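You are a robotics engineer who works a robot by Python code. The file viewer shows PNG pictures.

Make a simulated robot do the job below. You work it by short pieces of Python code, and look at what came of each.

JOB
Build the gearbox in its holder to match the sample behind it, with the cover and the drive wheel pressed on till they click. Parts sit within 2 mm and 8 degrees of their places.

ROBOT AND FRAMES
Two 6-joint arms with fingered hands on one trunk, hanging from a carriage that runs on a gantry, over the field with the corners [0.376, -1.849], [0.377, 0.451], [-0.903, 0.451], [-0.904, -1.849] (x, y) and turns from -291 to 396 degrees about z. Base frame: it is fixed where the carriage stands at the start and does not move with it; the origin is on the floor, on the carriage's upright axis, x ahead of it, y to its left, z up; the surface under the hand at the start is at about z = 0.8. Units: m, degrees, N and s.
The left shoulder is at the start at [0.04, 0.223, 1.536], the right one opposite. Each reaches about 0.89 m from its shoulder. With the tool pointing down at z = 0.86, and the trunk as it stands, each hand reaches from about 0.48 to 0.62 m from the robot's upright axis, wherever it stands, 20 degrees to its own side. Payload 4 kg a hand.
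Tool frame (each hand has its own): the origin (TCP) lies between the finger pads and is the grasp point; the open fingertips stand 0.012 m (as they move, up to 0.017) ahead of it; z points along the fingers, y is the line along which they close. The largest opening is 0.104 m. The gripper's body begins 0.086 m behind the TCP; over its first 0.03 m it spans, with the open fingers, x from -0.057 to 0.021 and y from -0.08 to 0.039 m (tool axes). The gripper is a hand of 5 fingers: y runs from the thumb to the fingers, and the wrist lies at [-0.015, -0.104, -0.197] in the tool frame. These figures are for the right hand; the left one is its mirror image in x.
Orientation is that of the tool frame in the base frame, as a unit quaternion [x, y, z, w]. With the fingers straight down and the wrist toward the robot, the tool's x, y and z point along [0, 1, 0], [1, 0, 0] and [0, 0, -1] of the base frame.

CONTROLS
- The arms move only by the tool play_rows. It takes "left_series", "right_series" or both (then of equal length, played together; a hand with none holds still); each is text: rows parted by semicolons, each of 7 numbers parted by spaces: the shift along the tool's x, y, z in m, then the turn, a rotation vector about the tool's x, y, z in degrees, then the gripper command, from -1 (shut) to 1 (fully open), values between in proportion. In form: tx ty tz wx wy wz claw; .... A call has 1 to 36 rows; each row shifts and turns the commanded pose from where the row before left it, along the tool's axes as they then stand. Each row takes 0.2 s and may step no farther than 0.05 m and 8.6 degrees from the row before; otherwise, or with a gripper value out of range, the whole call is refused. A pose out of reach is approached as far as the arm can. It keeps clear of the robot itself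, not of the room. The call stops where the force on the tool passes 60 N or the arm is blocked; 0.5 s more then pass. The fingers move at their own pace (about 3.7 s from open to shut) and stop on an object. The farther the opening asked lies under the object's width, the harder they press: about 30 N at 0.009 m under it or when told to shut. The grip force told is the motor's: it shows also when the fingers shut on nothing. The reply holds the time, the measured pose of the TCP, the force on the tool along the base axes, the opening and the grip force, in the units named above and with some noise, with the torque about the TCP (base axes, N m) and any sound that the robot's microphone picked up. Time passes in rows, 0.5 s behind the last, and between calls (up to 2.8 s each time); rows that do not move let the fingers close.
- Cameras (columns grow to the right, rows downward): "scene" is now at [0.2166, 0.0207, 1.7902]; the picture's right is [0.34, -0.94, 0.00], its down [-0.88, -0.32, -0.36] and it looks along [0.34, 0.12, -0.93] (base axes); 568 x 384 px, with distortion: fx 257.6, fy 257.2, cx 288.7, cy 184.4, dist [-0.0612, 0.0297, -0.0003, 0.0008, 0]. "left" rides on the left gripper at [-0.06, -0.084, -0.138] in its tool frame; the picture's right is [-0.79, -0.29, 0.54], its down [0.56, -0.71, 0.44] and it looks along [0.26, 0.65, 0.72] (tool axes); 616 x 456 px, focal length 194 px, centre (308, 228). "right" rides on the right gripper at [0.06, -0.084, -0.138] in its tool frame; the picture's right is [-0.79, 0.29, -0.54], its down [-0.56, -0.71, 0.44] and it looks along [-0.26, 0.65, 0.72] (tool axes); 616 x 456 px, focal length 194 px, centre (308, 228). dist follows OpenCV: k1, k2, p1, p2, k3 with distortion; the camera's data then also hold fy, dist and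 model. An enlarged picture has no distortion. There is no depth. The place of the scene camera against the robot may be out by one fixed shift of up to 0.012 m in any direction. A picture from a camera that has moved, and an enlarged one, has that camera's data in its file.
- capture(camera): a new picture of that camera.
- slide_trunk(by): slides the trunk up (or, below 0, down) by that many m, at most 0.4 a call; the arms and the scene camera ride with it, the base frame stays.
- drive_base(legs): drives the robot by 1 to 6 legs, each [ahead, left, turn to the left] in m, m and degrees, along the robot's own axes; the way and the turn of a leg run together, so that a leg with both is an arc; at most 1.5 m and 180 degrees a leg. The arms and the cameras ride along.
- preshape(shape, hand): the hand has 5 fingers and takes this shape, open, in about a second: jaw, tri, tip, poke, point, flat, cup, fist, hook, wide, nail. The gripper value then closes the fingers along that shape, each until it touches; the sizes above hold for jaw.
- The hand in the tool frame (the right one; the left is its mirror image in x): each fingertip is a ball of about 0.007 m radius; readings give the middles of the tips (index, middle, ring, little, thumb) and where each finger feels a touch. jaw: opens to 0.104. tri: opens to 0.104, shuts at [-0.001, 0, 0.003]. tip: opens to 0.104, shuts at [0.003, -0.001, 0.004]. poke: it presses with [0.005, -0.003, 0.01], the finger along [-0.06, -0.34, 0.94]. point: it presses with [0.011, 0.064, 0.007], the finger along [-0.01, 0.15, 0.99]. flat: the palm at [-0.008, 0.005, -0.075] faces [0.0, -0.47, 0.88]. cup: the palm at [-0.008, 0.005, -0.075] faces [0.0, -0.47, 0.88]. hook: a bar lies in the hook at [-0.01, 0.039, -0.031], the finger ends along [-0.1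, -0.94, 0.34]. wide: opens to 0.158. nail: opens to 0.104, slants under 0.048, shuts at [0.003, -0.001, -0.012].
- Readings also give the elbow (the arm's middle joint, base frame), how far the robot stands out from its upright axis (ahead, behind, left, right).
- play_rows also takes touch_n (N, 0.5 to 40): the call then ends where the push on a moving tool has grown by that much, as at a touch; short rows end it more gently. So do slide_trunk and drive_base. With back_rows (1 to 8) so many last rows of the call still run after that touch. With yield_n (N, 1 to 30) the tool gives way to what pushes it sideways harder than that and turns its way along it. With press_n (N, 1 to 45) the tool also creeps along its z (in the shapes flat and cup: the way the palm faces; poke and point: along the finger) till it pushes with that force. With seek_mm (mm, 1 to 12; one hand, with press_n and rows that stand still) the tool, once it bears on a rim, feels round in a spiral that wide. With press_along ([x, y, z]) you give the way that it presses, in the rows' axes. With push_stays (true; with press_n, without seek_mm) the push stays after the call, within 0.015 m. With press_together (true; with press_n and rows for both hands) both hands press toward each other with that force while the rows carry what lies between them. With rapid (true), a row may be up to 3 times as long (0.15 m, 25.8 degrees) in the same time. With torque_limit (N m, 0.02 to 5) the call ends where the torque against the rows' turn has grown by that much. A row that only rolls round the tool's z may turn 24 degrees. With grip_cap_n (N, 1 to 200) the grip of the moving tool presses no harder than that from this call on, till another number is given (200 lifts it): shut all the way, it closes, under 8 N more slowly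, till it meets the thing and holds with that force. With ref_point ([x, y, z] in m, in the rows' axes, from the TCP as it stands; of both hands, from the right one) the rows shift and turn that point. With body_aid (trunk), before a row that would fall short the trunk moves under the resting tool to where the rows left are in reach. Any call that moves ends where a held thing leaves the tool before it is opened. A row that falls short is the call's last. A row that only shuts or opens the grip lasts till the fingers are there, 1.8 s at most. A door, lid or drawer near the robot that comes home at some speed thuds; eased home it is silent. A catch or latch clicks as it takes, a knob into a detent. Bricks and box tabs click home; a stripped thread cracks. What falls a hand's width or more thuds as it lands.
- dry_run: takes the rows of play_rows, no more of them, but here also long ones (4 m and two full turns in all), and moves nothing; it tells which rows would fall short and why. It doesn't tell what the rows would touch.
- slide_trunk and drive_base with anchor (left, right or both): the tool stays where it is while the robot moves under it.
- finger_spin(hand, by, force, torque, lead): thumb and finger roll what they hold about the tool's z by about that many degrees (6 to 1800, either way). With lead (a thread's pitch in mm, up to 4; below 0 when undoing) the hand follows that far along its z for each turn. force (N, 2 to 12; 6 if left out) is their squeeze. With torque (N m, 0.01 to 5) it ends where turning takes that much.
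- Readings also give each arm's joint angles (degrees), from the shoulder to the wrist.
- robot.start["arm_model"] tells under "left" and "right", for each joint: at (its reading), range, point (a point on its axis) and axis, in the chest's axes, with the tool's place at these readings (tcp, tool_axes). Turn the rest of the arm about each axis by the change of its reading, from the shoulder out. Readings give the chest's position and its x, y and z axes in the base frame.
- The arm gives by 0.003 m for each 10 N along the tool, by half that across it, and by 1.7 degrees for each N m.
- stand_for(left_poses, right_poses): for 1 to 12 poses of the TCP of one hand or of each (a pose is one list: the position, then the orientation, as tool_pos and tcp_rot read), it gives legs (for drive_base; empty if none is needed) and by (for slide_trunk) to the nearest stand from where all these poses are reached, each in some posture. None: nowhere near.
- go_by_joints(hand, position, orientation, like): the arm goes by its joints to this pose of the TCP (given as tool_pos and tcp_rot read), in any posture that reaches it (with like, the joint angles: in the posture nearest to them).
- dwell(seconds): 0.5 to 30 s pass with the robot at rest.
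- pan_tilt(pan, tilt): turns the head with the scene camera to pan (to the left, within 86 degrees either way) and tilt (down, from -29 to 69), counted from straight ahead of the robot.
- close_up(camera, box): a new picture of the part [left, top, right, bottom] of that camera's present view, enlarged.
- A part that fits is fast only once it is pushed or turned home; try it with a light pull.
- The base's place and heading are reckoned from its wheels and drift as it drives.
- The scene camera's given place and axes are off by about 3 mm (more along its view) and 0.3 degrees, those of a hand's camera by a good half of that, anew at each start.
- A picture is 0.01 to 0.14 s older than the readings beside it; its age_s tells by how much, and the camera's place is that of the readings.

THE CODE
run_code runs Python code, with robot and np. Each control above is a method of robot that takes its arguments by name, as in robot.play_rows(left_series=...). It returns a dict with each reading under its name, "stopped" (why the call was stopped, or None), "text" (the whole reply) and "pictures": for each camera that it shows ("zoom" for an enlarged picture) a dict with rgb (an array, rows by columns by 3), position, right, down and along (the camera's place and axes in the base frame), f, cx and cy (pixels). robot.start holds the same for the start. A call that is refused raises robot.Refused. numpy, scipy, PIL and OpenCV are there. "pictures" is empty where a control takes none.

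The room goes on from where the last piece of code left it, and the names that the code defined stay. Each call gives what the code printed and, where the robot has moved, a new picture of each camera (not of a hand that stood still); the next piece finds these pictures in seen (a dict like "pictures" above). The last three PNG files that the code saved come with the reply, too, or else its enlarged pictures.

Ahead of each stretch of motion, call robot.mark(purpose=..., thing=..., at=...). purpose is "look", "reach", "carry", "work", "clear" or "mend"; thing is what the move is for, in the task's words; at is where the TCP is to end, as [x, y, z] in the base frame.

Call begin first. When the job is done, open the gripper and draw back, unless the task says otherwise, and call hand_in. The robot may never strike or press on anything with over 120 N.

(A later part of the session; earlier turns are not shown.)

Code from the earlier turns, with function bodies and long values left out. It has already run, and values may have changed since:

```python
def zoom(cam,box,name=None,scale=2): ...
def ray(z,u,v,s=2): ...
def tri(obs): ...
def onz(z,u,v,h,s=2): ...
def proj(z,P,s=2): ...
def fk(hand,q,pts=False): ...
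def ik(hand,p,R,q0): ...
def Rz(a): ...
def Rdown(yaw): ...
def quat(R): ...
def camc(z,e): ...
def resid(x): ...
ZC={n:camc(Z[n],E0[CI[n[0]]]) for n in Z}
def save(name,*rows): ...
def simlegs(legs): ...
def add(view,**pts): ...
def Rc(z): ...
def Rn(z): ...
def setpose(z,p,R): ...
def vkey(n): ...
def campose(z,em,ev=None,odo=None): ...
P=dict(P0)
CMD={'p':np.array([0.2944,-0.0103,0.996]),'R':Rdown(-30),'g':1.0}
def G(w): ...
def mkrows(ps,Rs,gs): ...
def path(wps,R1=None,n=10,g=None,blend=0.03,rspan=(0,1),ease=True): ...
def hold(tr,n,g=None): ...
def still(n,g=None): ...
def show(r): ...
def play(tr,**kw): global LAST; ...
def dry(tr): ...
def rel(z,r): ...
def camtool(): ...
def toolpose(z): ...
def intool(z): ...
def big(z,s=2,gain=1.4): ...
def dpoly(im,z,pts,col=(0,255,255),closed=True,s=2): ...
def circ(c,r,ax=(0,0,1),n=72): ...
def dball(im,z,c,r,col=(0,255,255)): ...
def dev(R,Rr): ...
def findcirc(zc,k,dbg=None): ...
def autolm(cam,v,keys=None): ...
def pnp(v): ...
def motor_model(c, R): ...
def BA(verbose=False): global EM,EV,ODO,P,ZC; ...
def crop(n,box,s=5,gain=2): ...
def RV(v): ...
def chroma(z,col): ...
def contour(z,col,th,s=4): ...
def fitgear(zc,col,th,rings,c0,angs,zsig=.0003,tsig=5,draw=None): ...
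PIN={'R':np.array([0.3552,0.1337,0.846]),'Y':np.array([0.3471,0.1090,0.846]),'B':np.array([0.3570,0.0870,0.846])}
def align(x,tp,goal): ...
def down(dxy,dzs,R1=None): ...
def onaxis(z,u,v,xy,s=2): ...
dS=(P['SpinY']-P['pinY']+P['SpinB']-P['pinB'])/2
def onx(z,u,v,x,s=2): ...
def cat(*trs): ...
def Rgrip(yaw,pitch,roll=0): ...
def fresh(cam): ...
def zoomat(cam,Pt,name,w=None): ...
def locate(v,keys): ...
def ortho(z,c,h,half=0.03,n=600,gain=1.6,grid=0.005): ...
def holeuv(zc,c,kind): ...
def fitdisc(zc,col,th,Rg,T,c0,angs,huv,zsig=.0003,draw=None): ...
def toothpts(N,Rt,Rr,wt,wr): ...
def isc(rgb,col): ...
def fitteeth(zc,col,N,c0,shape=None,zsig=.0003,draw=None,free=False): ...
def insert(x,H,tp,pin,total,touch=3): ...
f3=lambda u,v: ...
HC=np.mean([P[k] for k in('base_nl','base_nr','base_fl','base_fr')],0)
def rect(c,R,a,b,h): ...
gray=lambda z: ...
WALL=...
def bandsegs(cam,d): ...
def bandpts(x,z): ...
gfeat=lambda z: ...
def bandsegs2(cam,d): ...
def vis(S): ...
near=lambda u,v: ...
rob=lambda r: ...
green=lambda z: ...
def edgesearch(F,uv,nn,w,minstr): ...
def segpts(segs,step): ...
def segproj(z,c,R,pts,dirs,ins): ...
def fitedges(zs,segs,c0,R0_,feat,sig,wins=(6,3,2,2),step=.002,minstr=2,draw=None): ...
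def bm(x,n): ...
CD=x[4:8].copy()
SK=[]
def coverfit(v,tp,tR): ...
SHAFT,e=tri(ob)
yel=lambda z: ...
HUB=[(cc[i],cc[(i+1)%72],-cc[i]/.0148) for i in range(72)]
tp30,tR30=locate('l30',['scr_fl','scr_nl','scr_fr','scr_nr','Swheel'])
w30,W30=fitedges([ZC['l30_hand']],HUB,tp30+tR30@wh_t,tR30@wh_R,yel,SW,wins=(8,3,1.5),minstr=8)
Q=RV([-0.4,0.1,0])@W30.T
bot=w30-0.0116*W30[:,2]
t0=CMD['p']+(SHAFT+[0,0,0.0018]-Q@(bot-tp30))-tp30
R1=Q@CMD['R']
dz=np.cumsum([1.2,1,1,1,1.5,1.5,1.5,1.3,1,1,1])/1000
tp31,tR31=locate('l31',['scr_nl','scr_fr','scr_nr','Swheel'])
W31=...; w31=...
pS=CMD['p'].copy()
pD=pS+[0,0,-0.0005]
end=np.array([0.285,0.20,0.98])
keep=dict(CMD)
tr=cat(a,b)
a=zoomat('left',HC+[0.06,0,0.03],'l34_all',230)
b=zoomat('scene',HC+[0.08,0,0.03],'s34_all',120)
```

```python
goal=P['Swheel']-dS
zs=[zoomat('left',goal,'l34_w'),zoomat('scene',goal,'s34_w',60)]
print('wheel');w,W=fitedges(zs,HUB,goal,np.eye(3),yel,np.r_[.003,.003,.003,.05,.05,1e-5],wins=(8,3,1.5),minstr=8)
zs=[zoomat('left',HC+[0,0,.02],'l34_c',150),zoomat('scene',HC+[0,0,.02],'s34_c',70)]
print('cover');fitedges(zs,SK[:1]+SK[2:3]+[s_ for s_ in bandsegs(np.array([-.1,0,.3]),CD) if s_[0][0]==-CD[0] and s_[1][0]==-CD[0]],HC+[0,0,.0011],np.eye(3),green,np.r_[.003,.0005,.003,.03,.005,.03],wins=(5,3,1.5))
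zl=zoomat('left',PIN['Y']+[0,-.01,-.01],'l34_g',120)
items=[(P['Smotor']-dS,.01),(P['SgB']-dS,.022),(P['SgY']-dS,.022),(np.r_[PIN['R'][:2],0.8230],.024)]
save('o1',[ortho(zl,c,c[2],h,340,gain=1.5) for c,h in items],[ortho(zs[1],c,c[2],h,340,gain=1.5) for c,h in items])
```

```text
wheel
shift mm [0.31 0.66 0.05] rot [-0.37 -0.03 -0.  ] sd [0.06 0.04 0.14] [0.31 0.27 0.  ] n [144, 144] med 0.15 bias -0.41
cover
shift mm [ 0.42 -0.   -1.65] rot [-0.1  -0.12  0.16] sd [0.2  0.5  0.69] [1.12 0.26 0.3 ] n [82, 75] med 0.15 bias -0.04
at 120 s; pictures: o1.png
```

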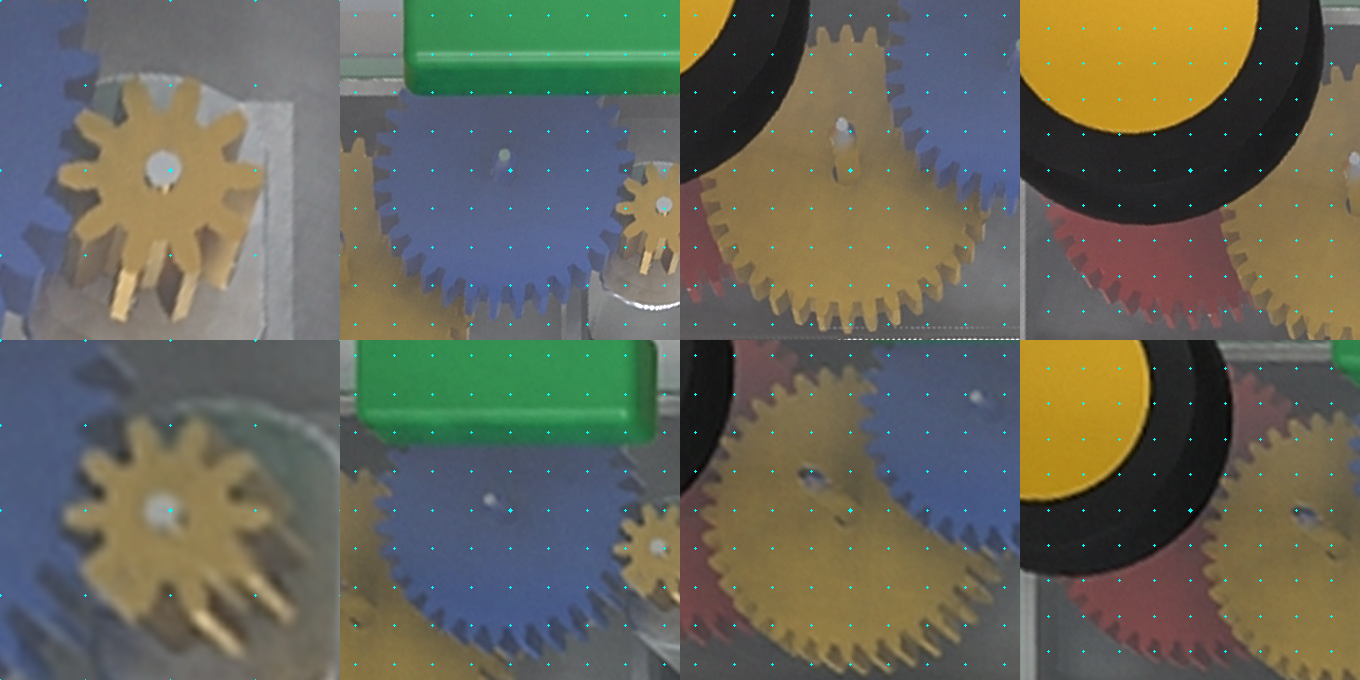

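```python
S=[s_ for s_ in bandsegs(np.array([-.1,-.2,.3]),CD) if (s_[0][0]==s_[1][0]==-CD[0])]
SKL=[SK[3]]
c,R=fitedges(zs,SK[:1]+SK[2:3]+S,HC+[-.0004,.0005,.0011],np.eye(3),green,np.r_[.0002,.0005,.003,.01,.005,.03],wins=(5,3,1.5))
# same edges on the sample, from the same two cameras, as a reference
zr=[zoomat('left',HC+dS+[0,0,.02],'l34_cs',110),zoomat('scene',HC+dS+[0,0,.02],'s34_cs',70)]
SS=[s_ for s_ in bandsegs(np.array([-.1,-.2,.3]),CD) if (s_[0][0]==s_[1][0]==-CD[0]) or (s_[0][1]==s_[1][1]==-CD[1])]
for nm,z,c0 in(('build',zs[1],HC),('sample',zr[1],HC+dS)):
    print(nm,'cover',end=' ');a,_=fitedges([z],SK+SS,c0+[0,0,.0011],np.eye(3),green,np.r_[.003,.003,1e-5,1e-5,1e-5,.02],wins=(5,3,1.5))
    print(nm,'wall ',end=' ');b,_=fitedges([z],WALL[:2],c0,np.eye(3),gray,np.r_[.003,.003,1e-5,1e-5,1e-5,.02],wins=(3,2,1.5))
    print('   cover - wall mm',np.round((a-b)[:2]*1000,2))
save('o1',[ortho(zs[1],HC,HC[2]+.0011,.075,600,grid=0),ortho(zr[1],HC+dS,HC[2]+dS[2]+.0011,.075,600,grid=0)])
```

```text
shift mm [ 0.34  0.01 -0.29] rot [ 0.1  -0.3   0.18] sd [0.14 0.5  0.49] [0.53 0.24 0.16] n [82, 80] med 0.25 bias 0.32
build cover shift mm [-0.27  0.81 -0.  ] rot [-0.   -0.    0.18] sd [0.09 0.09 0.01] [0.  0.  0.1] n [113] med 0.19 bias 0.19
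build wall  shift mm [-0.42  0.53  0.  ] rot [-0.    0.    0.01] sd [0.15 0.15 0.01] [0.   0.   0.09] n [80] med 0.09 bias -0.0
   cover - wall mm [0.15 0.28]
sample cover shift mm [-0.35  0.41 -0.  ] rot [-0.   -0.   -0.07] sd [0.07 0.09 0.01] [0.   0.   0.11] n [117] med 0.16 bias 0.43
sample wall  shift mm [-0.36  0.08 -0.  ] rot [-0.  0.  0.] sd [0.16 0.16 0.01] [0.  0.  0.1] n [80] med 0.08 bias 0.0
   cover - wall mm [0.01 0.33]
at 123 s; pictures: o1.png
```

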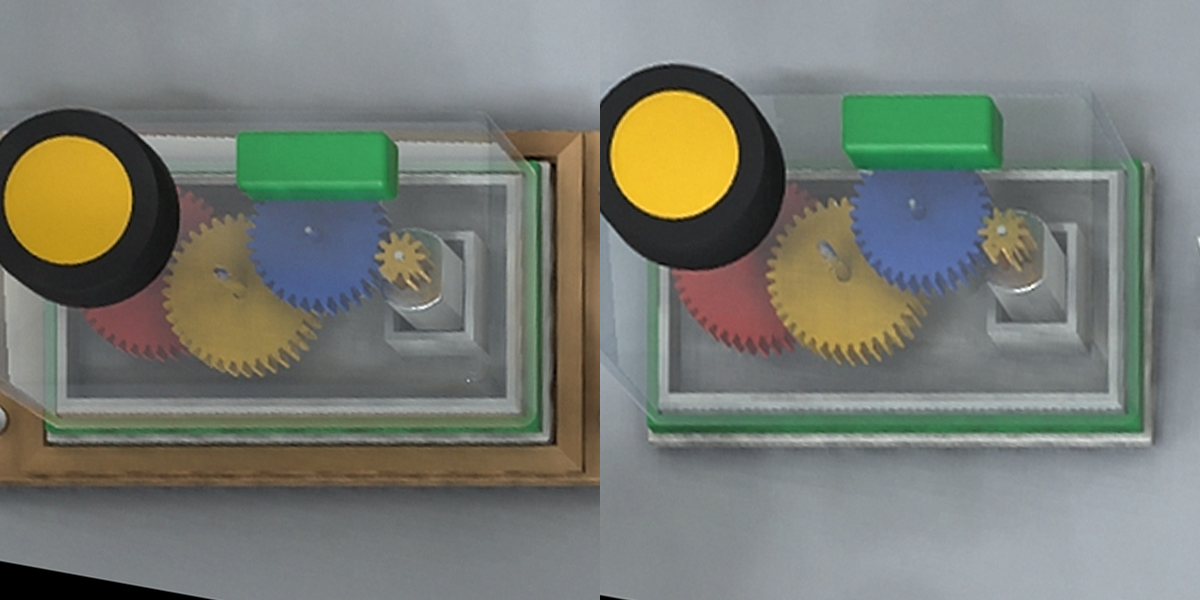

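Request:
hand_in()

```text
Handed in.
```

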